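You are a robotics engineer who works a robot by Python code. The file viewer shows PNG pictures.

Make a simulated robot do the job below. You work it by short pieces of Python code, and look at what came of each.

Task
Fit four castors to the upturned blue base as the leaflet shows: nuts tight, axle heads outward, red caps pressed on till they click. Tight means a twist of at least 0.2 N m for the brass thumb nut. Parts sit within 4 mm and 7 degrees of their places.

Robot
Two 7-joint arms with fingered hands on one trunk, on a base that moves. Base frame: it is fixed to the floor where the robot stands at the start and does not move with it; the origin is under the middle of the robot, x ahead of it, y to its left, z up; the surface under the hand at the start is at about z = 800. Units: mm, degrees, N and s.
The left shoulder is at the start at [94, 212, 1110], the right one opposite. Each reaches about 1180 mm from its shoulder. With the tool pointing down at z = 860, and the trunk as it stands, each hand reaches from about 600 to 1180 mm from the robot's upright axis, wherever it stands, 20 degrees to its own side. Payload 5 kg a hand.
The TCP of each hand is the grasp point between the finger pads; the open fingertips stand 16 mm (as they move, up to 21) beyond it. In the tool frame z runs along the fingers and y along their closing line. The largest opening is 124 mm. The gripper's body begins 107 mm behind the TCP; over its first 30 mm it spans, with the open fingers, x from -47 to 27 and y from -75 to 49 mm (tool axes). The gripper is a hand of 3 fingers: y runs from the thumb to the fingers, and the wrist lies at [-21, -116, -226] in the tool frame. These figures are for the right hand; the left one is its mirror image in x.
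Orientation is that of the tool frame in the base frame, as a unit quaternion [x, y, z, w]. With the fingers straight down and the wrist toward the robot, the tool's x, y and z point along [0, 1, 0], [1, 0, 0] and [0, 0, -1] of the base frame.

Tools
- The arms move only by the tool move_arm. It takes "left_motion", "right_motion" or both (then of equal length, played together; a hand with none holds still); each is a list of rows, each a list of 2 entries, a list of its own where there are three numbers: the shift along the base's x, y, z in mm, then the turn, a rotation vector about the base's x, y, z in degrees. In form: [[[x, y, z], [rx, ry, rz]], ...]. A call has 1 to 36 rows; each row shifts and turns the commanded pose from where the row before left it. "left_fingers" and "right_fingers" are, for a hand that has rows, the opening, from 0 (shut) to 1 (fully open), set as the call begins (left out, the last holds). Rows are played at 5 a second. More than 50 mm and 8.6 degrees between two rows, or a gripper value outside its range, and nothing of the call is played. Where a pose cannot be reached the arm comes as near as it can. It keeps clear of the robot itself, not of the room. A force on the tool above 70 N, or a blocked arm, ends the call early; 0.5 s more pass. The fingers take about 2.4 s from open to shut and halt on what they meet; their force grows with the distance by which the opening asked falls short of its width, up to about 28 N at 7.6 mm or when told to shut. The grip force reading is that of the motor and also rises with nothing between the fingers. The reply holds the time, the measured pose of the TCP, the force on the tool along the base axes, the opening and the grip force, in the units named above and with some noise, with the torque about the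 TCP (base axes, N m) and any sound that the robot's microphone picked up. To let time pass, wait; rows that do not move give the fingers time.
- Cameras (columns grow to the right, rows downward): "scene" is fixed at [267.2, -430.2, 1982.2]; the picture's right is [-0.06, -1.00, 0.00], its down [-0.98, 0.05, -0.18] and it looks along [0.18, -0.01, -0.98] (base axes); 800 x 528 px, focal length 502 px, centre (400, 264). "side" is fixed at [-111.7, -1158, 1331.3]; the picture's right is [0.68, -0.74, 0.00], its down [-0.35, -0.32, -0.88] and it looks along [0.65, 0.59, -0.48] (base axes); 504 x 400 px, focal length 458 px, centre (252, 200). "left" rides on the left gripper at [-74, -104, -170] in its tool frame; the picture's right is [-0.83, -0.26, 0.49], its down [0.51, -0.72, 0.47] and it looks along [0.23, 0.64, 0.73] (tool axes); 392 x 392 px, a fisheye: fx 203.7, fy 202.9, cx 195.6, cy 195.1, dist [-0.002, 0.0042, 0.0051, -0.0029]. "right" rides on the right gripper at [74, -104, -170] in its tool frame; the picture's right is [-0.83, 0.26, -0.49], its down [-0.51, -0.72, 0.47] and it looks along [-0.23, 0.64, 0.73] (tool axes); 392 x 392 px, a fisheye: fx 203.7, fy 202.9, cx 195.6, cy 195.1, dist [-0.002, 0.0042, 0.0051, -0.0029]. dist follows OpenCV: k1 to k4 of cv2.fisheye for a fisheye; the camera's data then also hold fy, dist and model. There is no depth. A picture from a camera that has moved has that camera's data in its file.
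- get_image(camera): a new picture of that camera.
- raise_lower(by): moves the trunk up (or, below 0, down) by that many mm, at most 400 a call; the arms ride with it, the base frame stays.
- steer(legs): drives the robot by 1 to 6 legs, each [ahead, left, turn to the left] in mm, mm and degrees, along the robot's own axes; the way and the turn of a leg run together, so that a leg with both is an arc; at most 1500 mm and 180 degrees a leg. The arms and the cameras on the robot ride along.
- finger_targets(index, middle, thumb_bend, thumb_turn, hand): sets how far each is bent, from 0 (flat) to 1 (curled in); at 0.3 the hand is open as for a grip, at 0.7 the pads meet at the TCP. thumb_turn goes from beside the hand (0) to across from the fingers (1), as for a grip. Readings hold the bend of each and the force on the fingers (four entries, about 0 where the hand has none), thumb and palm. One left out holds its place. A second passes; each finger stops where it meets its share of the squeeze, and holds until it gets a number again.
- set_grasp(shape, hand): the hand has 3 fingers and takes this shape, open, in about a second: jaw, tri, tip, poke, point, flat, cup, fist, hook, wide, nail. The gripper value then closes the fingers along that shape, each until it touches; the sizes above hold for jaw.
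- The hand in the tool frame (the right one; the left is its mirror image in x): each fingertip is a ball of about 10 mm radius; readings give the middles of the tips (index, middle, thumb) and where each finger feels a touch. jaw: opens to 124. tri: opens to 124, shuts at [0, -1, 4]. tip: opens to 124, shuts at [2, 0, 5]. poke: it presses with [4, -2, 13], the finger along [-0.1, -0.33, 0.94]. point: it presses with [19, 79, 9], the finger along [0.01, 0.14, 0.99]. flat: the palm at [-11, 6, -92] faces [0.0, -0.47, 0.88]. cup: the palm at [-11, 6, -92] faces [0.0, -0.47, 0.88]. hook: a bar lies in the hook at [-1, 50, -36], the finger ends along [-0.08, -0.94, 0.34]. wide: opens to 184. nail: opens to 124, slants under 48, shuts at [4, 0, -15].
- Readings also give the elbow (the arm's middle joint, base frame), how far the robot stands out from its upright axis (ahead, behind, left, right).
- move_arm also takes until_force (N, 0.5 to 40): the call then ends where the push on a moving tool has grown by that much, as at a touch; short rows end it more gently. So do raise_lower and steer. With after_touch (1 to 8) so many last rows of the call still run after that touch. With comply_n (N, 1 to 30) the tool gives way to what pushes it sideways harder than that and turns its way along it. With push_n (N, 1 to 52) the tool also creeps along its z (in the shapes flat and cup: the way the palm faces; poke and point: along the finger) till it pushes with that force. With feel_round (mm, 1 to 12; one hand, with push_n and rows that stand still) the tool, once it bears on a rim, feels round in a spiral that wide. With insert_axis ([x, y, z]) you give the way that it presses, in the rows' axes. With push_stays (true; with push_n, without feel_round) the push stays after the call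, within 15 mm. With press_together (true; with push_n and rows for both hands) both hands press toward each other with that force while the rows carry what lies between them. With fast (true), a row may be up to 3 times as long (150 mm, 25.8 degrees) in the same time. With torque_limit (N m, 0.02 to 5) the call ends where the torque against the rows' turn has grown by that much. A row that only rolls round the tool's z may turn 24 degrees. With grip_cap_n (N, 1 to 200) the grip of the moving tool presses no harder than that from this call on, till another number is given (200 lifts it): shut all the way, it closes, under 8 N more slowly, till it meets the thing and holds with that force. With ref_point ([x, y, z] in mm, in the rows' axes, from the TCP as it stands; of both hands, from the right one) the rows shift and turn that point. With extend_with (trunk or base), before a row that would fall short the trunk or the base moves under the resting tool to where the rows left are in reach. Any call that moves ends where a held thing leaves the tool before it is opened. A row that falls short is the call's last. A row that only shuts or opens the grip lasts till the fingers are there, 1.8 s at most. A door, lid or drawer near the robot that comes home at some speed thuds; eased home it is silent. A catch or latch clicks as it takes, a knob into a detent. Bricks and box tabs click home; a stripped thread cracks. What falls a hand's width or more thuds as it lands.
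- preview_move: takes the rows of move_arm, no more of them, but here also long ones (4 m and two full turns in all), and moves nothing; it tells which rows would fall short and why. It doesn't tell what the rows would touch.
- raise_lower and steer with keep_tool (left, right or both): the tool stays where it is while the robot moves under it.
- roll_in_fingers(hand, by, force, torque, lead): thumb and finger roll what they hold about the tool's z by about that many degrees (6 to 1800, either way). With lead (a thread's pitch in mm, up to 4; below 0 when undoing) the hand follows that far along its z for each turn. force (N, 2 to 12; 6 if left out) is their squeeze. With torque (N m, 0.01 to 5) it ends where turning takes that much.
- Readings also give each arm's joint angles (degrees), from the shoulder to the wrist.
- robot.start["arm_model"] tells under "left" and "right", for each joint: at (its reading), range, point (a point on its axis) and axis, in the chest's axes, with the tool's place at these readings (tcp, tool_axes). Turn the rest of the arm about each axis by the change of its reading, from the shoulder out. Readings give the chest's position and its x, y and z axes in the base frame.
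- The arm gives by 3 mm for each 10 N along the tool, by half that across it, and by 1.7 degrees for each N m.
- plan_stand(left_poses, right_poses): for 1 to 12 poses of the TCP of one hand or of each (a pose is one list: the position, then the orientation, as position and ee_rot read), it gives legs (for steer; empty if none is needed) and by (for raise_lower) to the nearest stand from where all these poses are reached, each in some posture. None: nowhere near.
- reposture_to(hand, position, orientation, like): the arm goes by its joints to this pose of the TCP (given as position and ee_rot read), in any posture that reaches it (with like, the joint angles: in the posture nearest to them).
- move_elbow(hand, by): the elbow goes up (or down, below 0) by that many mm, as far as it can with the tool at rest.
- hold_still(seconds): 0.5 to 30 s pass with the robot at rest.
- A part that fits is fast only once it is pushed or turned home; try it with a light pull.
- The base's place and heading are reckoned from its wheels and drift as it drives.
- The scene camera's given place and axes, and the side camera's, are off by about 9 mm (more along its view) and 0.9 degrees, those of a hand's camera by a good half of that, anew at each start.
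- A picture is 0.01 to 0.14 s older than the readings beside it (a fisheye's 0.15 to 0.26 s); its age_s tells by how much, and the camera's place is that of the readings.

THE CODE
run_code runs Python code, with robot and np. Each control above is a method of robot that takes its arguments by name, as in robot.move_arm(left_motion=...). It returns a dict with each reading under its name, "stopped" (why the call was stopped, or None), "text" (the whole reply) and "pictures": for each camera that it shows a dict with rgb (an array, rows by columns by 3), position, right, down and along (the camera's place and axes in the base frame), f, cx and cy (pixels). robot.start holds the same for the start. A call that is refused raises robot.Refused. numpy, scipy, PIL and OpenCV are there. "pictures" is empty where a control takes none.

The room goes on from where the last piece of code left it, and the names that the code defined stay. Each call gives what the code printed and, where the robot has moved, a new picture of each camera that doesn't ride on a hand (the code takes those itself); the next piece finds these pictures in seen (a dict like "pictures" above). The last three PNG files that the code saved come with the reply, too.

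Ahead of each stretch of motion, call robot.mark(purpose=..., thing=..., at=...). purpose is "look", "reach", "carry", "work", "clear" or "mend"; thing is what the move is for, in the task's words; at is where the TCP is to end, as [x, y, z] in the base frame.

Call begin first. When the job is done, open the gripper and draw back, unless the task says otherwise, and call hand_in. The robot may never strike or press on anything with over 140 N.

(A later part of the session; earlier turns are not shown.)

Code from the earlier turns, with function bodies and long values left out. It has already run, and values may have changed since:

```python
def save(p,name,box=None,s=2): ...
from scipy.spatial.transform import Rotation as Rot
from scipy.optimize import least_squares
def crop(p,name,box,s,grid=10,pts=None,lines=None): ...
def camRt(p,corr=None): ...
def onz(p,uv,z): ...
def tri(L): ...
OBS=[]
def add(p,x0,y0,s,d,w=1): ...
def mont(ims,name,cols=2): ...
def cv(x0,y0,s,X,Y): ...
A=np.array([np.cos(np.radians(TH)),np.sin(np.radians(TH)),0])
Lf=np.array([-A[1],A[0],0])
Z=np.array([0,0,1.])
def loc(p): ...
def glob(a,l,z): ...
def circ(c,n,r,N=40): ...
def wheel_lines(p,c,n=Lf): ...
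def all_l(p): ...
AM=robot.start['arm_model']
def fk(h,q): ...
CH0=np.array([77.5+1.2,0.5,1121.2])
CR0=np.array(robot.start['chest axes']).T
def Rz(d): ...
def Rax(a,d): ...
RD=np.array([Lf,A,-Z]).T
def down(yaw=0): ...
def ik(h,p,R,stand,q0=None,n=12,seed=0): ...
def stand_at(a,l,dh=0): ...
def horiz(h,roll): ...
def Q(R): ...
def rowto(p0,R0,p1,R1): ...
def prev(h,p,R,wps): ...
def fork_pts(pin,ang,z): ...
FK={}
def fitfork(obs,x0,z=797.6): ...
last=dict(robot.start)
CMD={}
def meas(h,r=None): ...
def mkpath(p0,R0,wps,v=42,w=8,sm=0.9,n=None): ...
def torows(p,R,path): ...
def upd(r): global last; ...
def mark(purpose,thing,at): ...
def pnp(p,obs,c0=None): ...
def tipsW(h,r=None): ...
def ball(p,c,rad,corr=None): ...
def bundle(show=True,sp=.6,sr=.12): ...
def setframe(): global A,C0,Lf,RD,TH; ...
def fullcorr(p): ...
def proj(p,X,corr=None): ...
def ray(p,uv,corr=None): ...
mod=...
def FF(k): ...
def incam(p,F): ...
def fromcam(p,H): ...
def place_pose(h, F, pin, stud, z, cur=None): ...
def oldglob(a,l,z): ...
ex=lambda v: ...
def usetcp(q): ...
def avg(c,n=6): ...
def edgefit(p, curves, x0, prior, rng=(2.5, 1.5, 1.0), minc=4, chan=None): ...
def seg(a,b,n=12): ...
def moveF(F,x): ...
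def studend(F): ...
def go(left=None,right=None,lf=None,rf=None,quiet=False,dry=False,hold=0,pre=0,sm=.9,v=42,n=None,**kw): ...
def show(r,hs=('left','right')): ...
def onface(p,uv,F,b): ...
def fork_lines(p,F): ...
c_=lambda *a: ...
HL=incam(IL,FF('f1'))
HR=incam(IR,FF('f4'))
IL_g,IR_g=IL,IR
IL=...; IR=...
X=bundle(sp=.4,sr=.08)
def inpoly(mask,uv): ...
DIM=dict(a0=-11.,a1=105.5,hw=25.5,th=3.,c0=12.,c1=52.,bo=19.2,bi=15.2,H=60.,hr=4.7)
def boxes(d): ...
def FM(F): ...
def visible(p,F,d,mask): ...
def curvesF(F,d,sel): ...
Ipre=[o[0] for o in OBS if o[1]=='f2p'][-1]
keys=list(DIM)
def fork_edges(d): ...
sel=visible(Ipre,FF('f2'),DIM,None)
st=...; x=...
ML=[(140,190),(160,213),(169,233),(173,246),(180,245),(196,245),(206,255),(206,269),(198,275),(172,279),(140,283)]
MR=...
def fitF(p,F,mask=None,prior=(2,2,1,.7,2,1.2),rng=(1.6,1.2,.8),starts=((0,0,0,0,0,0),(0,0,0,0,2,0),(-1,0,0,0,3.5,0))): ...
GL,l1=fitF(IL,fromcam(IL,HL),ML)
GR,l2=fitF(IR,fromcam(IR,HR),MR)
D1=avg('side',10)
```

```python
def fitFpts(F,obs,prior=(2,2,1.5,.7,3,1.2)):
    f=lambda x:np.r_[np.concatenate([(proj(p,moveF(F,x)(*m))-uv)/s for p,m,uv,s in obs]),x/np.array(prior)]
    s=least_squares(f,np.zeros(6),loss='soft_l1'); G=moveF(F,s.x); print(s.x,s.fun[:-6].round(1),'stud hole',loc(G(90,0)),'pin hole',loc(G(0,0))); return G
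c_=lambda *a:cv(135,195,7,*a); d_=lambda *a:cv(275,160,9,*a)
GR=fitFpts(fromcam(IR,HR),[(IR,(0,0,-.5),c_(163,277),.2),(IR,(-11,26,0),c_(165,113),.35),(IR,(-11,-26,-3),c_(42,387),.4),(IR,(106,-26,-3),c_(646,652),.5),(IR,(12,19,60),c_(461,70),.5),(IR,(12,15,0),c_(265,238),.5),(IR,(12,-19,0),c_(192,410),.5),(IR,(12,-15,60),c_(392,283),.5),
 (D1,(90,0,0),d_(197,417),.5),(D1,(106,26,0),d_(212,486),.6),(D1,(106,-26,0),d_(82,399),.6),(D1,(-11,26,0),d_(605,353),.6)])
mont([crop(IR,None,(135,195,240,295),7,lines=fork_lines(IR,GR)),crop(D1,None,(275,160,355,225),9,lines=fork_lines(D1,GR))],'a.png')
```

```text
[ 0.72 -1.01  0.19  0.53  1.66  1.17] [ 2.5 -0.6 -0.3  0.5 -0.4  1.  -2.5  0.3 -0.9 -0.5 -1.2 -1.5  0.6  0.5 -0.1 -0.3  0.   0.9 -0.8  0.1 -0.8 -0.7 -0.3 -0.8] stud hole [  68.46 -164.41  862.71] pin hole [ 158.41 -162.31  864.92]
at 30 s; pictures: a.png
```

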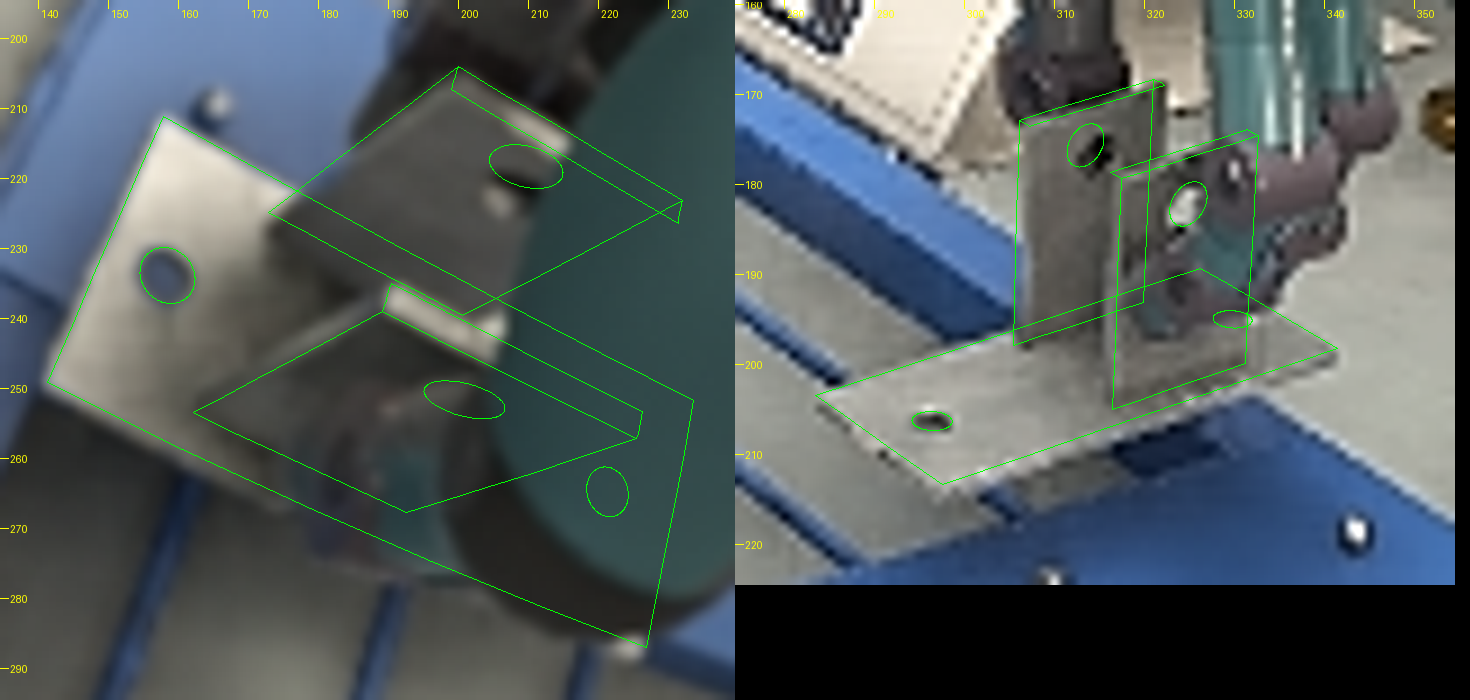

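```python
F0=fromcam(IR,HR)
ob=[((0,0,-.5),(-.6,0),.15),((-11,26,0),(-.4,-.5),.4),((-11,-26,-3),(-.7,0),.3),((106,-26,-3),(-2.3,.4),.4),((12,19,60),(1.6,.9),.4),((12,-15,60),(2,-.2),.8),((32,15,48),(.9,.5),.5),((12,15,0),(-.1,.3),.5)]
G2=fitFpts(F0,[(IR,m,proj(IR,F0(*m))+np.array(d),s) for m,d,s in ob],(1.5,1,1,.5,3,1))
Gg,_=fitF(IR_g,fromcam(IR_g,HR),MR,prior=(1,1,.2,.1,.1,.7),starts=[(0,)*6]); Fg=fromcam(IR_g,HR); print(loc(Fg(90,0)),loc(Fg(0,0)))
Gg,_=fitF(IL_g,fromcam(IL_g,HL),ML,prior=(1,1,.2,.1,.1,.7),starts=[(0,)*6]); Fg=fromcam(IL_g,HL); print(loc(Fg(90,0)),loc(Fg(0,0)))
```

```text
[ 0.58 -0.57 -0.01 -0.41  2.37  0.16] [ 0.2 -0.4 -0.3  0.4  0.3 -0.2  0.5  0.2 -0.1 -0.1 -0.   1.4 -0.5  0.8 -1.1 -0.5] stud hole [  69.05 -163.25  861.8 ] pin hole [ 158.98 -162.76  865.13]
   [ 0.48 -0.93 -0.46  0.46 -0.22  0.38] (182, 235, 0.18) [ 267.71 -112.33  802.51] [288.05 -24.66 802.15]
stud hole [ 267.71 -112.33  802.51] pin hole [288.05 -24.66 802.15]
[ 268.1  -111.79  802.75] [289.03 -24.26 802.74]
   [-2.1   0.72  1.35 -0.07 -0.   -0.4 ] (209, 299, 0.18) [302.18 537.07 803.79] [212.47 544.23 803.81]
stud hole [302.18 537.07 803.79] pin hole [212.47 544.23 803.81]
[304.26 536.65 802.44] [214.49 543.18 802.45]
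at 30 s; pictures: none, as the robot has not moved
```

```python
def mkF(pinh,studh,roll=0):
    e=(studh-pinh)/np.linalg.norm(studh-pinh); n=np.cross(Z,e); n/=np.linalg.norm(n); u=np.cross(e,n); o=(pinh+studh)/2-45*e
    return lambda a,b,c=0:o+a*e+b*n+c*u
GL=mkF(glob(-158.8,216.3,858.6),glob(-68.9,214.5,855.1)); GR=mkF(glob(158.7,-162.6,865),glob(68.8,-163.5,862))
HL=incam(IL,GL); HR=incam(IR,GR)
TG={'left':place_pose('left',GL,glob(-157.2,215.2,0),glob(-67.2,215.3,0),854),'right':place_pose('right',GR,glob(156.9,-215.8,0),glob(66.9,-215.6,0),854)}
for h in('left','right'): CMD[h]=meas(h)
r=go(left=[TG['left']],right=[(TG['right'][0]+8*Z+8*Lf,TG['right'][1]),TG['right']],v=22,hold=1)
def corrected(h,T):
    # commanded pose that should bring the measured pose to T
    p,R=meas(h); pc,Rc=CMD[h]; return pc+(T[0]-p),T[1]@R.T@Rc
def lower(h,T,dz,f=6,v=4):
    p,R=corrected(h,T); return go(**{h:[(p,R,3),(p-dz*Z,R,v)]},sm=0,until_force=f)
mark('carry','castor fork',TG['left'][0]-23*Z)
r=lower('left',TG['left'],28)
IL=avg('left'); F=fromcam(IL,HL); print(loc(F(90,0)),loc(F(0,0)))
D1=avg('side');S1=avg('scene')
mont([crop(IL,None,(150,195,275,295),6,lines=fork_lines(IL,F)),crop(D1,None,(115,140,195,195),8)],'a.png')
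```

```text
t 31.2  {}
left loc [-127.   211.9  892. ] err [ 0.9 -0.1  0. ] [0.3 0.2 0.3] F [ 0.   0.3 -3. ] M [-0.01  0.05 -0.02] w 29.5 gf 17.9
   q [105, 16, -72, 124, 64, -72, -11] elb [-261.  738.  956.] tips [[-9.0, 23.6, 4.7], [14.2, 24.4, 5.6], [0.0, -29.5, 4.0]] ff [11.2, 5.9, 0.0, 0.1, 17.3, 0.0] touch [[-9.4, 16.8, 5.3], [15.5, 16.6, 5.2], [0.1, -21.3, 4.1]]
right loc [ 129.9 -218.4  890.9] err [ 0.5 -0.8 -0. ] [-0.  -0.2  0. ] F [ 0.2  0.2 -2.9] M [-0.03 -0.05  0.01] w 31.2 gf 17.8
   q [-2, 108, 24, 95, 73, -97, 122] elb [-271. -283. 1223.] tips [[8.2, 24.7, 5.3], [-16.3, 26.2, 4.7], [-0.4, -29.1, 3.3]] ff [11.7, 6.1, 0.0, 0.1, 18.0, 0.0] touch [[7.8, 16.9, 5.0], [-16.6, 16.4, 5.4], [-0.7, -21.1, 3.2]]
t 33.5 STOP stopped in row 8 (left hand): the force on the tool changed by as much as was asked; the commanded pose now lies on the row's line, as far along as th {}
left loc [-127.9  212.9  869.4] err [0. 0. 0.] [0. 0. 0.] F [ 0.5  0.2 -1.8] M [ 0.07  0.02 -0.03] w 31.5 gf 17.7
   q [103, 17, -73, 125, 61, -70, -12] elb [-271.  740.  939.] tips [[-7.4, 22.8, 5.0], [16.0, 24.1, 4.6], [0.0, -29.5, 4.0]] ff [11.1, 6.9, 0.0, 0.1, 18.3, 0.1] touch [[-7.9, 16.3, 5.5], [16.3, 16.1, 4.2], [0.0, -22.5, 3.3]]
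[-67.16 215.8  831.78] [-157.16  216.04  831.14]
at 34 s; pictures: scene, side, a.png
```

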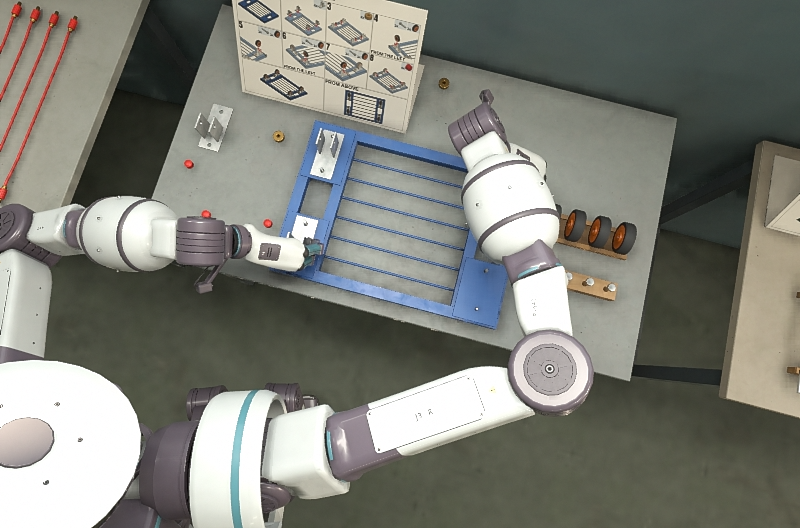

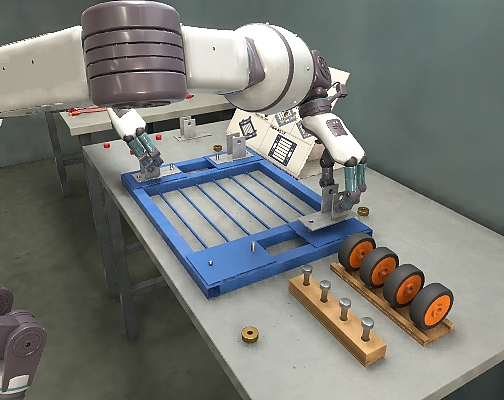

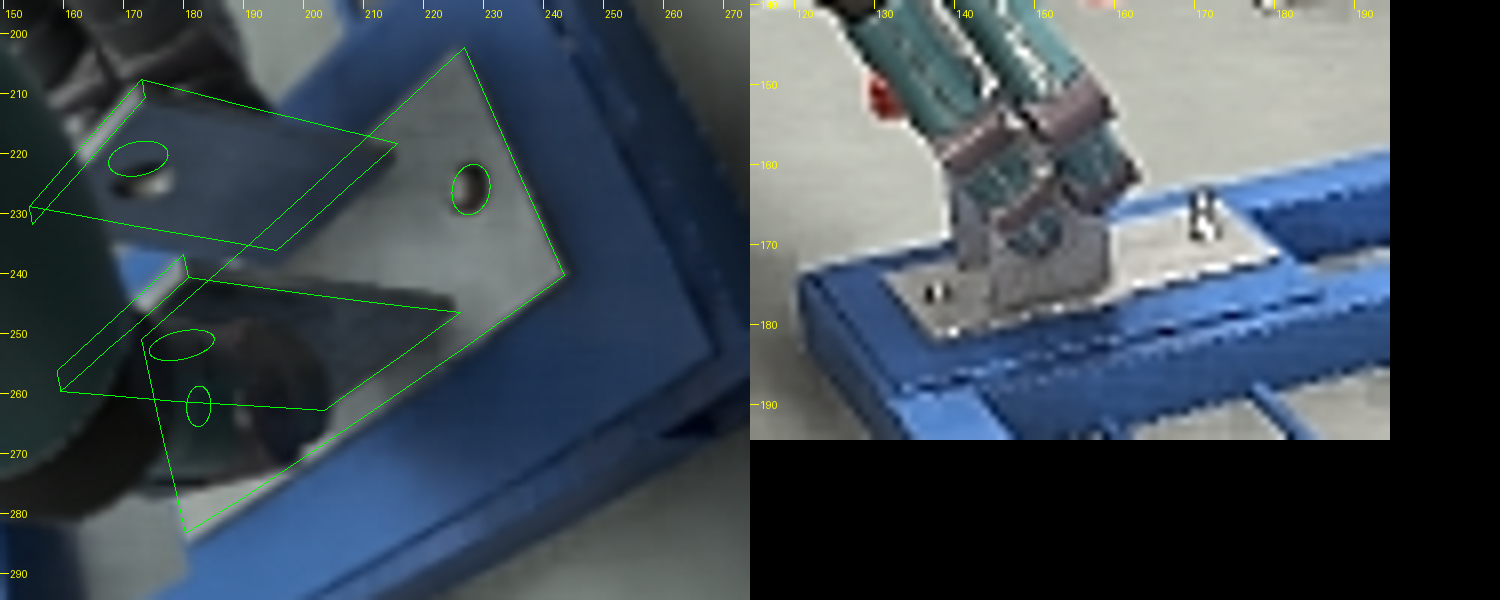

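```python
mark('carry','castor fork',TG['right'][0]-23*Z)
r=lower('right',TG['right'],28)
IR=avg('right'); F=fromcam(IR,HR); print(loc(F(90,0)),loc(F(0,0)))
D1=avg('side')
mont([crop(IR,None,(125,190,250,295),6,lines=fork_lines(IR,F)),crop(D1,None,(285,185,370,245),8)],'a.png')
```

```text
t 35.8 STOP stopped in row 8 (right hand): the force on the tool changed by as much as was asked; the commanded pose now lies on the row's line, as far along as t {}
right loc [ 130.2 -216.2  870. ] err [0. 0. 0.] [0. 0. 0.] F [-1.   0.2 -0.5] M [-0.02 -0.01  0.03] w 30.7 gf 17.9
   q [-4, 108, 24, 95, 73, -95, 124] elb [-265. -285. 1220.] tips [[9.2, 23.9, 4.6], [-15.1, 24.0, 4.6], [-0.1, -29.3, 4.6]] ff [10.7, 6.5, 0.0, 0.0, 17.6, 0.0] touch [[8.4, 16.9, 5.1], [-15.6, 16.8, 4.9], [0.1, -20.9, 2.4]]
[  67.72 -214.72  833.15] [ 157.72 -214.9   833.4 ]
at 36 s; pictures: scene, side, a.png
```

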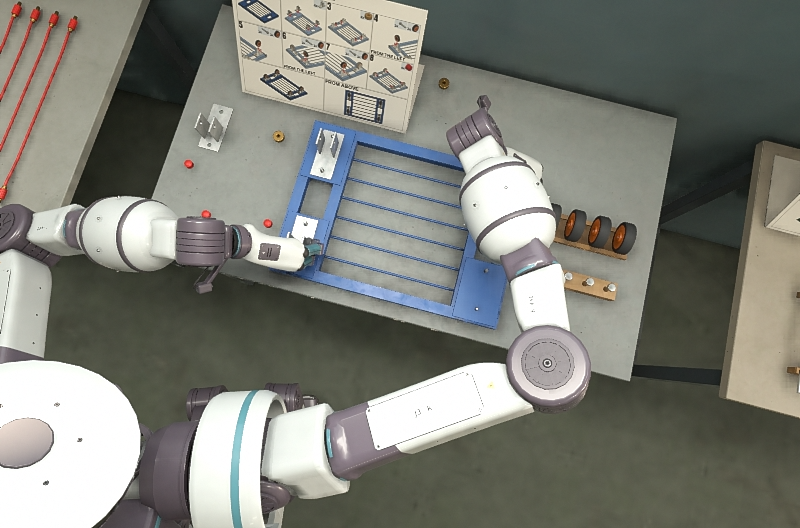

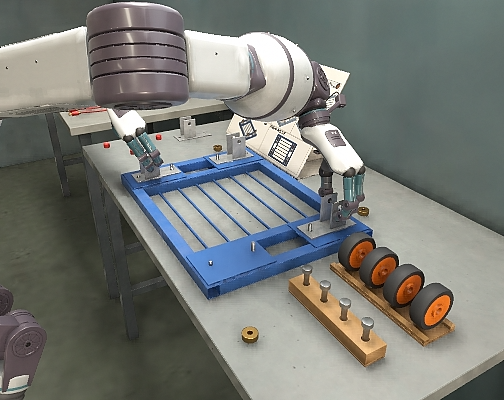

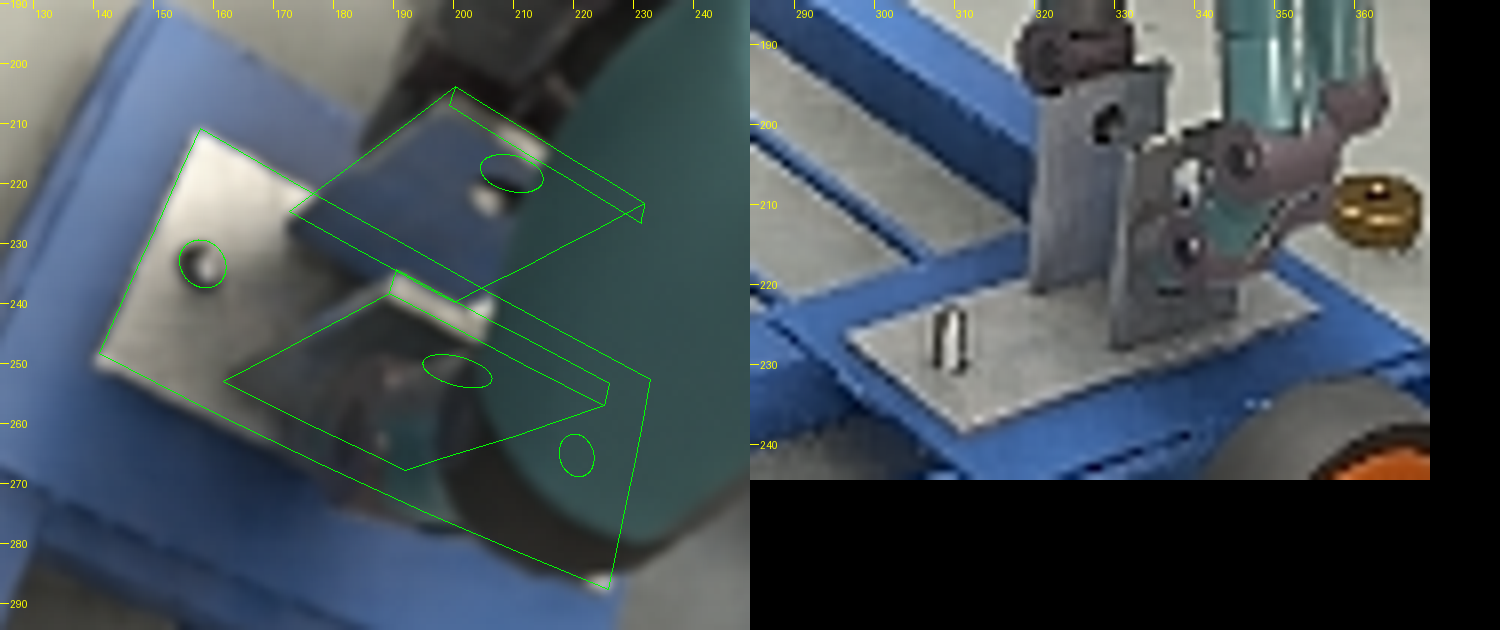

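```python
FK['f2'],e=fitfork([(o[0],mod['f2'][o[1]],o[2]) for o in OBS if o[1] in mod['f2'] and o[0] is Ipre],FK['f2'],802.2); ZP=802.2; print(FK['f2'],e)
R2=Rz(FK['f2'][2])@down(-90); g2=FF('f2')(36,0,39)-3*R2[:,0]+1.2*R2[:,1]
p0,R0=CMD['left']; q0,Q0=CMD['right']
nN=loc(X['nutN']); print(nN)
Lw=[(p0+66*Z-12*A,R0,25),(glob(60,470,925),R2),(g2+55*Z,R2),(g2+20*Z,R2,20),(g2,R2,14)]
Rw=[(q0+72*Z,Q0,25),(glob(-100,-400,975),down(-40)),(glob(nN[0],nN[1]-20,950),down(-30))]
go(left=Lw,right=Rw,dry=True)
go(left=Lw+[(g2+80*Z,R2),(glob(-121,215,960),down(-90)),(glob(-121,-215,930),down(-90)),(glob(-121,-215,868),down(-90))],right=Rw+[Rw[-1]+(1e-9,)][:0],dry=True,v=50)
st0=(CH0,CR0)
for tilt in(0,15):
  for o in ik('left',glob(-121,-215,880),Rax(Lf,-tilt)@down(-90),st0,q0=last['left_joint angles'],n=4)[:2]: print(round(o[0],1),round(o[1]),o[2].round(),loc(o[3][3]).round())
```

```text
[783.38  -8.09  -0.6 ] 0.1625612368043221
[-171.96 -387.66  812.38]
17 rows; ['every row is in reach']
35 rows; ['left hand would fall short: row 32, 33, 34 (row 32: joint 2 at its end (1 is at the shoulder); short by 48.0 mm and 0.0 degrees; no clear posture reaches the last pose from here; it does with the base 0.0 mm ahead and -100.0 to the left; it does with the tool turned by [-29.0, 9.0, 0.0] degrees about the base axes; with extend_with the robot looks for a place from which the rows are in reach)']
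62.3 0 [119. -23. -90.  81.  85. -42.  -2.] [-183.  429. 1068.]
62.3 0 [119. -23. -90.  81.  85. -42.  -2.] [-183.  429. 1068.]
58.6 0 [118. -23. -90.  86.  66. -44.   3.] [-183.  428. 1060.]
58.6 0 [118. -23. -90.  86.  66. -44.   3.] [-183.  428. 1060.]
at 36 s; pictures: scene, side
```

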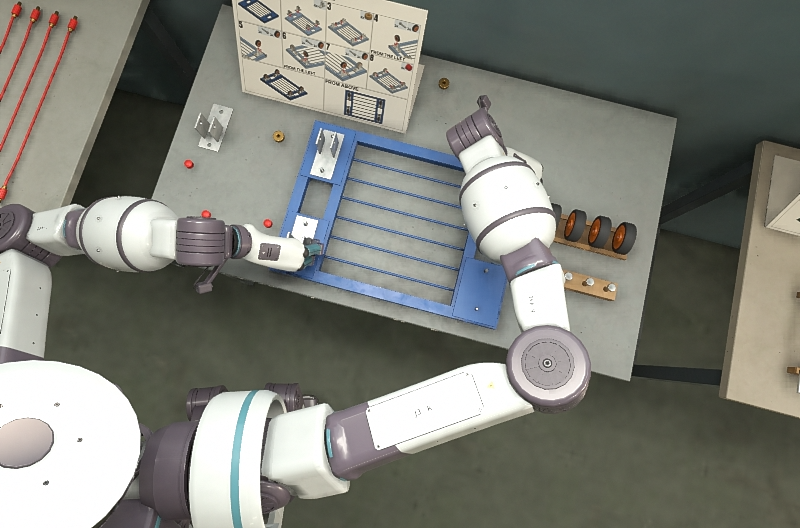

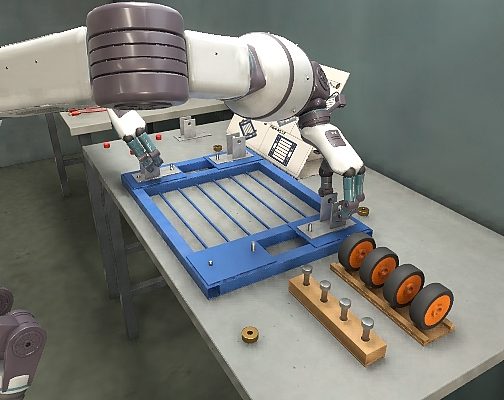

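```python
def rod(a,t):
    K=np.array([[0,-a[2],a[1]],[a[2],0,-a[0]],[-a[1],a[0],0]]); return np.eye(3)+np.sin(t)*K+(1-np.cos(t))*K@K
AMn={h:(np.array(m['point']),np.array(m['axis'])/np.linalg.norm(m['axis'],axis=1)[:,None],np.array(m['at']),np.array(m['tcp']),np.array(m['tool_axes']).T,np.array(m['range'])) for h,m in AM.items()}
def fk(h,q):
    Pn,An,at,tcp,ta,_=AMn[h]; R=np.eye(3); t=np.zeros(3); pts=np.zeros((7,3)); axs=np.zeros((7,3)); d=np.radians(np.array(q)-at)
    for i in range(7):
        pts[i]=R@Pn[i]+t; axs[i]=R@An[i]; Ri=rod(An[i],d[i]); t=R@(Pn[i]-Ri@Pn[i])+t; R=R@Ri
    return R@tcp+t,R@ta,pts,axs
def ikq(h,p,R,stand,q0,ez=None,it=60):
    cp,cR=stand; pl=cR.T@(p-cp); Rl=cR.T@R; lo,hi=AMn[h][5].T; q=np.clip(np.array(q0,float),lo,hi); up=cR.T@Z
    for k in range(it):
        t,Rr,pts,axs=fk(h,q); e=np.r_[pl-t,Rot.from_matrix(Rl@Rr.T).as_rotvec()*250]
        J=np.r_[np.cross(axs,t-pts).T,axs.T*250]
        g=np.where(q<lo+25,lo+25-q,0)+np.where(q>hi-25,hi-25-q,0); dq0=np.radians(g)*.5
        if ez is not None:
            Je=np.r_[np.cross(axs[:3],pts[3]-pts[:3])@up,0,0,0,0]; dq0=dq0+Je*(ez-(pts[3]@up+cp[2]))/(Je@Je+1e4)*.7
        Jp=J.T@np.linalg.inv(J@J.T+25*np.eye(6)); dq=Jp@e+((np.eye(7)-Jp@J)@dq0 if k<it-10 else 0)
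        dq*=min(1,.3/(np.abs(dq).max()+1e-9)); q=np.clip(q+np.degrees(dq),lo,hi)
    return np.linalg.norm(e),np.min(np.minimum(q-lo,hi-q)),q,pts@cR.T+cp
def tilted(h,tilt,roll=0):
    s=1 if h=='left' else -1
    return Rax(Lf,roll)@Rax(A,-s*(90-tilt))@RD
HZ=879.5
poses=[('left','fNR',glob(-121,-215,880),down(-90)),('left','nL',glob(132,349,805),down(-60)),('left','nFL',glob(67,215,850),down(-90)),('left','nNL',glob(-67,215,850),down(-90)),('left','nF',glob(375,-8,805),down(-20)),('right','nF',glob(375,-8,805),down(10)),
('right','nN',glob(-172,-388,805),down(0)),('right','nNR',glob(-67,-215,850),down(90)),('right','nFR',glob(67,-215,850),down(90)),
('right','w4',glob(88,-507,845),down(0)),('right','wFL',glob(125,215,930),down(0)),('right','wNL',glob(-125,215,930),down(0)),('left','w3',glob(88,-450,900),down(0)),('left','wNR',glob(-125,-215,930),down(0)),
('left','ax2',glob(-35,-395,900),down(-45)),('left','aFL',glob(125,300,HZ),horiz('left',35)),('left','aNL',glob(-125,300,HZ),horiz('left',35)),('right','aFR',glob(125,-295,HZ),horiz('right',75)),('right','aNR',glob(-125,-295,HZ),horiz('right',35)),
('left','cNR',glob(-125,-170,HZ),tilted('left',40)),('right','cNL',glob(-125,170,HZ),tilted('right',40)),('right','capD',glob(-84,309,810),Rax(Lf,-40)@down(90)),('right','capB',glob(-101,457,810),Rax(Lf,-40)@down(90)),('left','capC',glob(-158,552,810),Rax(Lf,-40)@down(-90))]
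for a,l,dh in[(-680,0,0),(-680,-80,0),(-720,-80,0),(-700,-60,-6),(-760,-60,-4)]:
    st=stand_at(a,l,dh); out=[]
    for h,n,p,R in poses:
        o=max([ikq(h,p,R,st,q0,it=45) for q0 in([100,30,-60,100,80,-70,0],[60,50,-20,100,80,-50,90])],key=lambda o:o[1] if o[0]<1.5 else -o[0])
        out.append(f"{h[0]}{n}:{'%d'%o[1] if o[0]<1.5 else 'X%d'%o[0]}")
    print(a,l,dh,' '.join(out))
```

```text
-680 0 0 lfNR:32 lnL:45 lnFL:32 lnNL:28 lnF:32 rnF:33 rnN:1 rnNR:28 rnFR:32 rw4:43 rwFL:24 rwNL:24 lw3:0 lwNR:24 lax2:18 laFL:54 laNL:21 raFR:42 raNR:20 lcNR:7 rcNL:7 rcapD:29 rcapB:12 lcapC:29
-680 -80 0 lfNR:26 lnL:42 lnFL:29 lnNL:32 lnF:38 rnF:25 rnN:X36 rnNR:26 rnFR:34 rw4:37 rwFL:19 rwNL:19 lw3:11 lwNR:17 lax2:26 laFL:49 laNL:29 raFR:47 raNR:14 lcNR:3 rcNL:13 rcapD:21 rcapB:3 lcapC:28
-720 -80 0 lfNR:31 lnL:40 lnFL:27 lnNL:35 lnF:29 rnF:X3 rnN:1 rnNR:33 rnFR:33 rw4:43 rwFL:17 rwNL:20 lw3:10 lwNR:21 lax2:25 laFL:46 laNL:33 raFR:44 raNR:19 lcNR:8 rcNL:18 rcapD:21 rcapB:3 lcapC:31
-700 -60 -6 lfNR:26 lnL:44 lnFL:31 lnNL:31 lnF:44 rnF:X2 rnN:2 rnNR:33 rnFR:32 rw4:44 rwFL:13 rwNL:16 lw3:16 lwNR:17 lax2:30 laFL:48 laNL:28 raFR:42 raNR:20 lcNR:3 rcNL:17 rcapD:17 rcapB:X6 lcapC:28
-760 -60 -4 lfNR:36 lnL:40 lnFL:27 lnNL:35 lnF:X12 rnF:X71 rnN:9 rnNR:35 rnFR:30 rw4:47 rwFL:12 rwNL:19 lw3:10 lwNR:24 lax2:27 laFL:47 laNL:35 raFR:39 raNR:26 lcNR:12 rcNL:23 rcapD:19 rcapB:1 lcapC:32
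at 36 s; pictures: none, as the robot has not moved
```

```python
nF=X['nutF'].copy(); RnF=down(20)
Rw=[(q0+72*Z,Q0,25),(glob(250,-130,950),down(-25)),(nF*[1,1,0]+885*Z-10*A,RnF)]
if go(left=Lw,right=Rw,dry=True):
    mark('reach','castor fork',g2)
    r=go(left=Lw,right=Rw,lf=.5,rf=.5,pre=3)
    r=go(left=[CMD['left']],lf=0,grip_cap_n=26)
    mark('reach','brass thumb nut',nF)
    r=upd(robot.set_grasp(shape='nail',hand='right')); show(r,('right',)); print(r['right_bend'])
    IL=avg('left'); IR=avg('right')
    mont([crop(IL,None,(150,170,290,300),5,lines=fork_lines(IL,FF('f2'))),crop(IR,None,(100,150,270,330),4,lines=[ball(IR,t,9) for t in IR['tips']]+[proj(IR,circ(nF,Z,13.3))])],'a.png')
```

```text
19 rows; ['every row is in reach']
t 41.9  {}
left loc [102.6 506.7 841.6] err [ 0.4 -0.1  0.4] [-0.4  0.2 -0.1] F [ 0.8 -0.4 -0.3] M [-0.01  0.01  0.02] w 60.7 gf 0.0
   q [106, 21, -62, 72, 100, -86, -62] elb [-278.  779.  979.] tips [[-9.7, 41.2, 5.5], [16.0, 40.1, 5.0], [-0.5, -41.9, 4.6]]
right loc [363.1  -8.4 882.5] err [-1.9 -0.1 -2.5] [-0.3 -0.1 -0.1] F [-0.9 -0.5  0. ] M [0.   0.02 0.  ] w 59.2 gf 0.1
   q [-30, 123, 47, 67, 111, -39, 0] elb [-154. -185. 1206.] tips [[9.1, 41.1, 4.7], [-15.0, 39.7, 5.2], [0.6, -41.1, 4.2]]
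t 43.8  {}
left loc [102.9 507.1 841.4] err [0.7 0.3 0.2] [-0.4  0.2  0. ] F [ 0.1 -0.1 -0.1] M [-0.03 -0.01  0.  ] w 30.7 gf 25.6
   q [106, 21, -62, 72, 100, -86, -62] elb [-281.  782.  980.] tips [[-8.3, 23.6, 5.2], [15.2, 25.4, 4.8], [-0.6, -28.8, 3.0]] ff [16.6, 7.4, 0.0, 0.0, 24.4, 0.0] touch [[-8.8, 17.5, 4.3], [14.5, 17.0, 5.2], [0.2, -20.8, 3.6]]
t 44.7  {}
right loc [363.3  -8.1 882.3] err [-1.7  0.2 -2.7] [-0.3 -0.1 -0.1] F [-0.4  0.8 -0.3] M [-0.01  0.02  0.03] w 111.7 gf 0.0
   q [-30, 123, 47, 67, 110, -39, 0] elb [-157. -185. 1203.] tips [[0.8, 70.4, 3.2], [-12.3, -4.5, -51.3], [0.1, -72.6, 1.7]]
[0.3, 0.9, 0.34, 0.98]
at 45 s; pictures: scene, side, a.png
```

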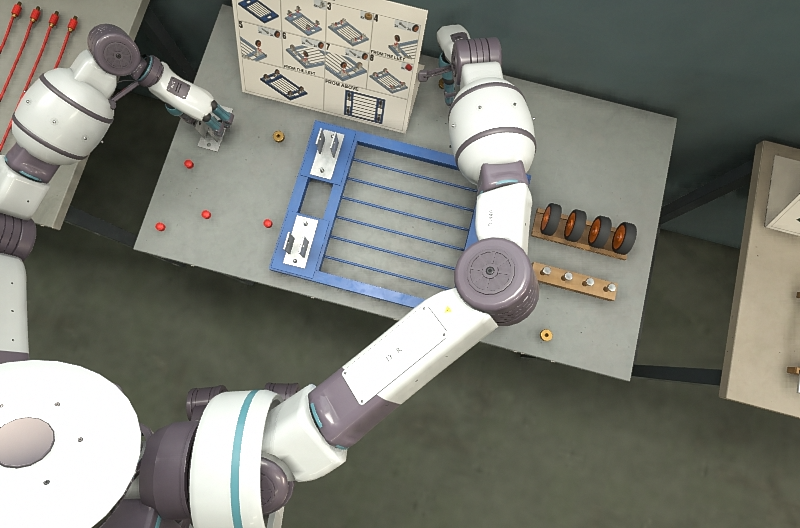

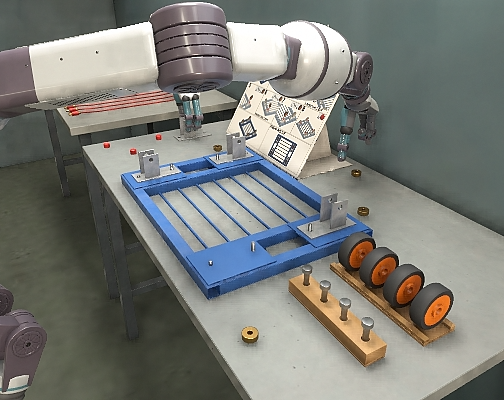

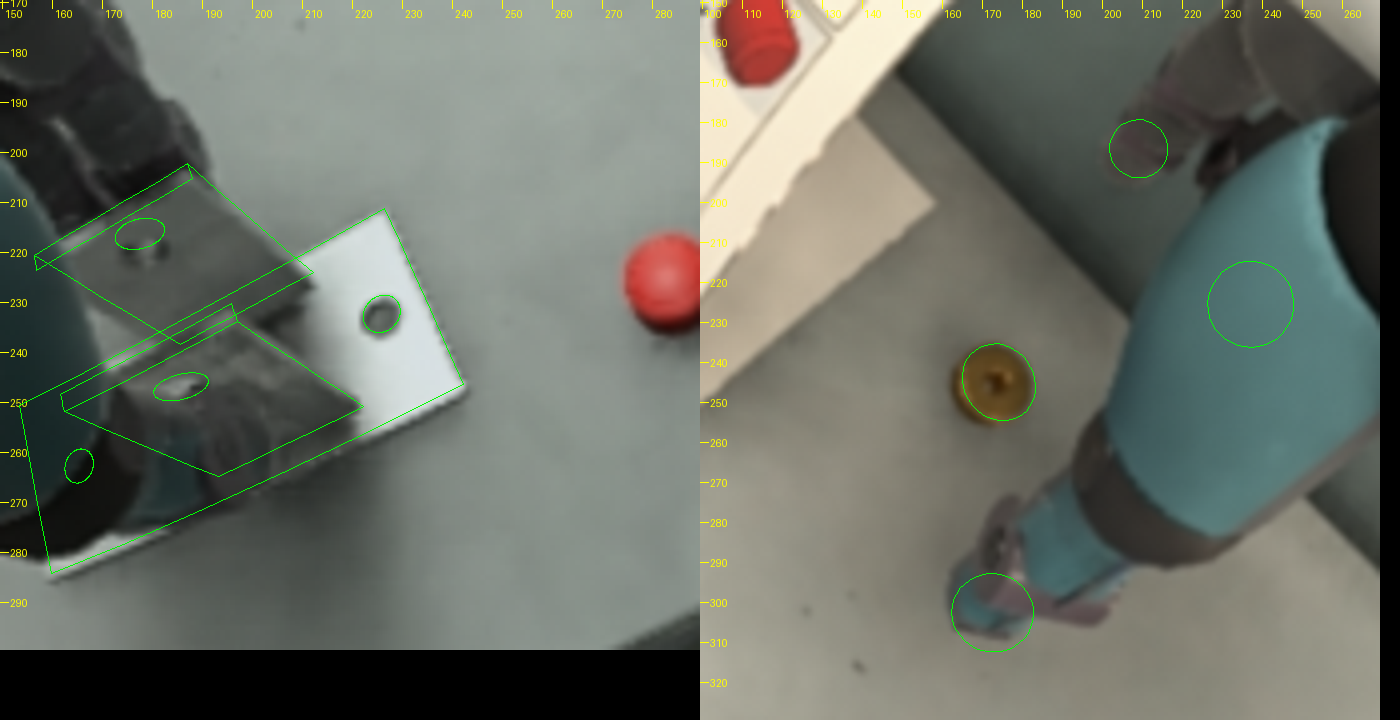

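```python
HL=incam(IL,FF('f2')); IL_g=IL
CMD['right']=meas('right')
tgt=nF*[1,1,0]+828*Z-2*RnF[:,0]
r=go(right=[(tgt+20*Z,RnF),(tgt,RnF)],rf=.31,v=12,hold=2)
IR=avg('right'); print(r['right_bend'],[loc(t) for t in IR['tips']])
D1=avg('side',10)
mont([crop(IR,None,(130,180,250,300),6,lines=[ball(IR,t,9) for t in IR['tips']]+[proj(IR,circ(nF,Z,13.3)),proj(IR,circ(nF-12*Z,Z,13.3))]),crop(D1,None,(330,135,380,185),14,lines=[ball(D1,t,9) for t in IR['tips']])],'a.png')
```

```text
t 47.1  {}
right loc [377.  -11.3 829.1] err [ 1.3 -1.1  1.1] [ 0.3  0.1 -0.1] F [-0.3 -0.   0.1] M [-0.    0.01  0.01] w 38.2 gf 0.0
   q [-37, 124, 49, 63, 114, -35, -4] elb [-136. -171. 1174.] tips [[4.8, 29.7, -14.8], [-13.2, -4.2, -57.2], [3.1, -29.2, -16.3]]
[0.7, 0.93, 0.5, 1.0] [array([403.29,   3.2 , 843.93]), array([377.62, -25.49, 886.22]), array([348.49, -18.46, 845.41])]
at 47 s; pictures: scene, side, a.png
```

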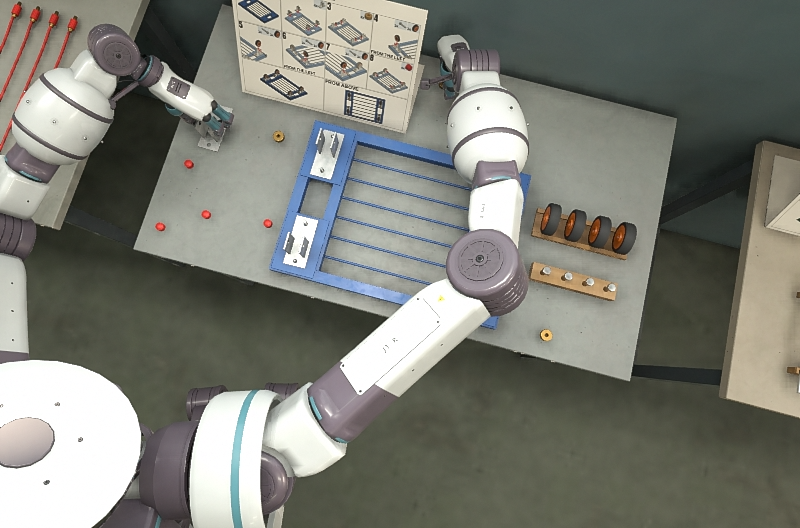

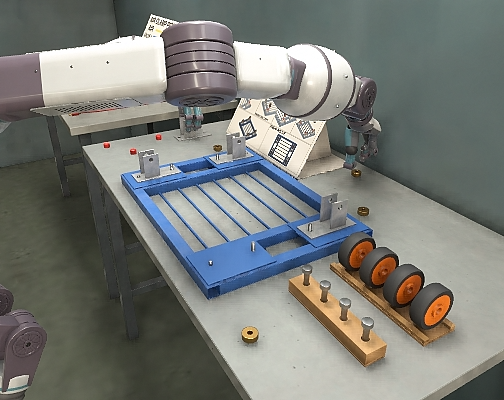

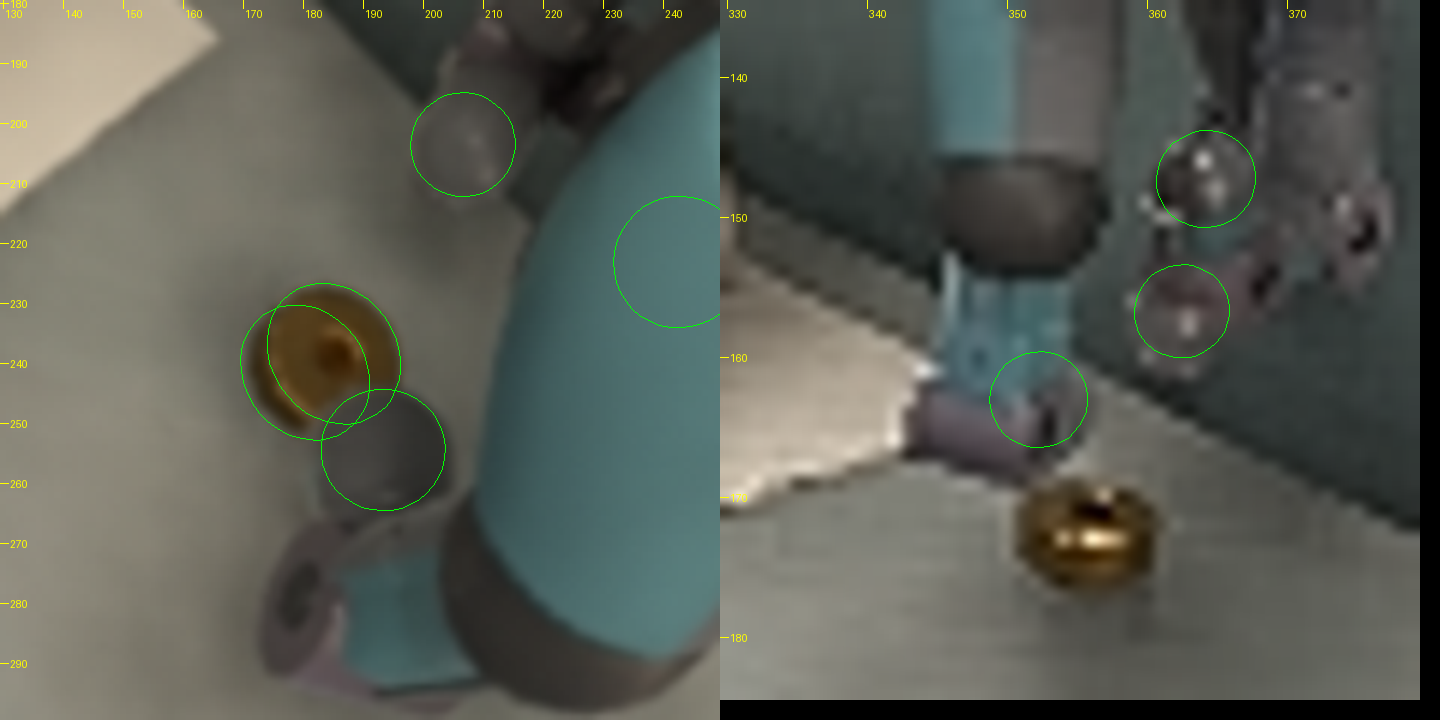

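```python
def tipmid(h):
    t=tipsW(h); return (t[0]+t[2])/2
def pinch_down(h,c,z0=799.,cap=8):
    p,R=CMD[h]; m=tipmid(h); pm,_=meas(h); d=(c-m)*[1,1,0]
    r=go(**{h:[(p+d+(z0-pm[2])*Z,R)]},v=10,sm=0,until_force=3,quiet=True)
    if r['stopped']: show(r,(h,))
    r=go(**{h:[CMD[h]]},hold=2,push_n=3)
    r=go(**{h:[CMD[h]],h[0]+'f':0},hold=2,push_n=3,grip_cap_n=cap)
    return r
r=pinch_down('right',nF)
IR=avg('right'); print([loc(t) for t in IR['tips']])
D1=avg('side',10)
mont([crop(IR,None,(140,180,260,300),6,lines=[ball(IR,t,9) for t in IR['tips']]+[proj(IR,circ(nF,Z,13.3)),proj(IR,circ(nF-12*Z,Z,13.3))]),crop(D1,None,(330,145,380,195),14,lines=[ball(D1,t,9) for t in IR['tips']])],'a.png')
```

```text
t 49.6  {}
right loc [375.7 -10.5 796.4] err [0. 0. 0.] [0. 0. 0.] F [ 0.2 -0.1  0.4] M [ 0.05 -0.05  0.03] w 38.0 gf 0.1
   q [-40, 125, 50, 62, 115, -33, -4] elb [-132. -167. 1164.] tips [[3.4, 29.2, -14.6], [-12.7, -3.7, -56.2], [3.1, -30.4, -15.9]] ff [1.4, 0.0, 0.0, 0.1, 0.1, 0.0] touch [[9.0, 24.3, -3.9], None, None]
t 52.0  {}
right loc [375.7  -9.9 796.9] err [0. 0. 0.] [0. 0. 0.] F [0.5 0.2 3.5] M [0.05 0.01 0.02] w 19.4 gf 8.2
   q [-40, 125, 50, 62, 115, -32, -4] elb [-132. -167. 1161.] tips [[5.0, 18.5, -15.1], [-11.5, -3.3, -71.4], [3.1, -23.2, -15.7]] ff [8.6, 0.0, 0.0, 0.1, 6.7, 0.0] touch [[5.8, 11.0, -11.8], None, [4.1, -14.5, -15.7]]
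[array([391.35,   1.03, 812.08]), array([376.42, -22.26, 868.22]), array([352.78, -14.95, 812.55])]
at 52 s; pictures: scene, side, a.png
```

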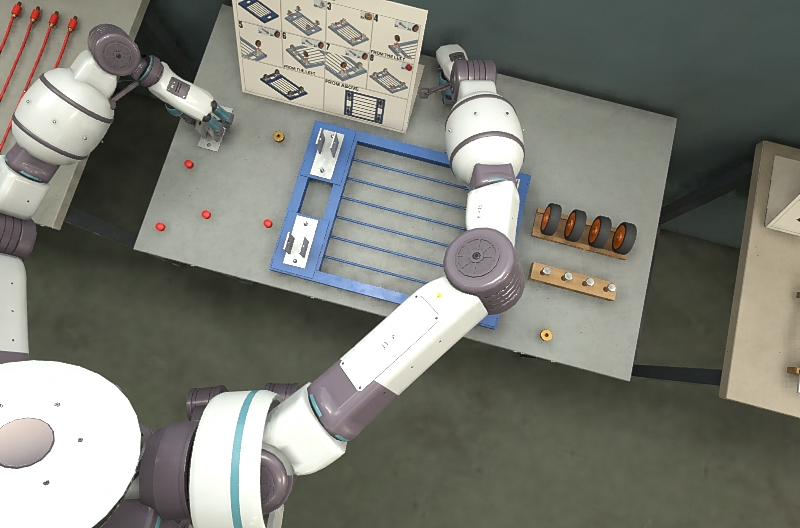

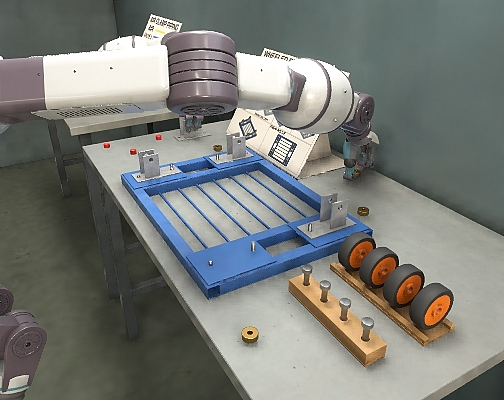

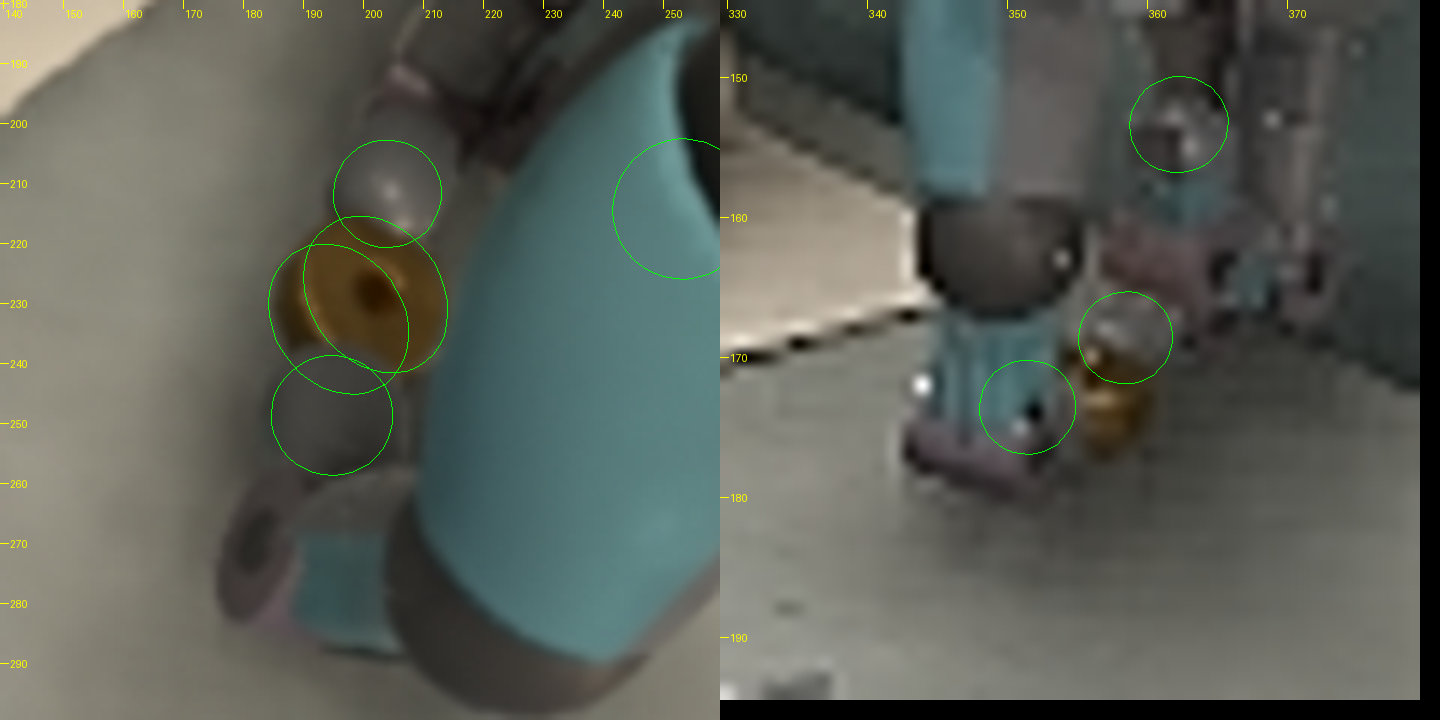

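```python
IR_g=IR
for h in('left','right'): CMD[h]=meas(h)
p0,R0=CMD['left']; q0,Q0=CMD['right']
Lw=[(p0+85*Z,R0,20),(glob(-60,470,950),down(-84))]
Rw=[(q0+24*Z,Q0,8),(q0+130*Z-20*A,Q0,25),(glob(230,-20,960),down(45))]
if go(left=Lw,right=Rw,dry=True):
    mark('carry','castor fork',glob(-121,-215,868))
    r=go(left=Lw,right=Rw,hold=1)
    IL=avg('left'); IR=avg('right')
    mont([crop(IR,None,(150,185,250,285),6,lines=[ball(IR,t,9) for t in IR['tips']]),crop(IL,None,(150,190,270,290),6,lines=fork_lines(IL,fromcam(IL,HL)))],'a.png')
```

```text
13 rows; ['every row is in reach']
t 55.1  {}
left loc [-59.9 470.5 949.3] err [ 0.1  0.5 -0.7] [0.5 0.3 0.2] F [ 0.5 -0.2 -2.8] M [-0.02  0.   -0.02] w 30.1 gf 25.9
   q [107, 34, -58, 106, 102, -84, -33] elb [-348.  863. 1001.] tips [[-8.3, 23.6, 5.2], [15.8, 24.3, 4.8], [-1.2, -28.1, 2.6]] ff [16.5, 7.6, 0.0, 0.0, 23.9, 0.0] touch [[-9.0, 17.2, 4.9], [15.9, 17.3, 5.4], [-1.4, -20.9, 3.0]]
right loc [231.9 -22.1 956.6] err [ 1.9 -2.1 -3.4] [-0.1 -0.2 -0. ] F [-0.1 -0.4 -0.7] M [ 0.01 -0.02  0.02] w 18.8 gf 8.0
   q [-19, 107, 52, 85, 114, -53, -24] elb [-249. -281. 1192.] tips [[5.8, 17.7, -13.9], [-11.5, -3.3, -71.4], [3.1, -23.2, -15.7]] ff [5.8, 0.0, 0.0, 0.1, 5.7, 0.0] touch [[4.6, 10.0, -13.2], None, [4.4, -13.7, -15.7]]
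at 55 s; pictures: scene, side, a.png
```

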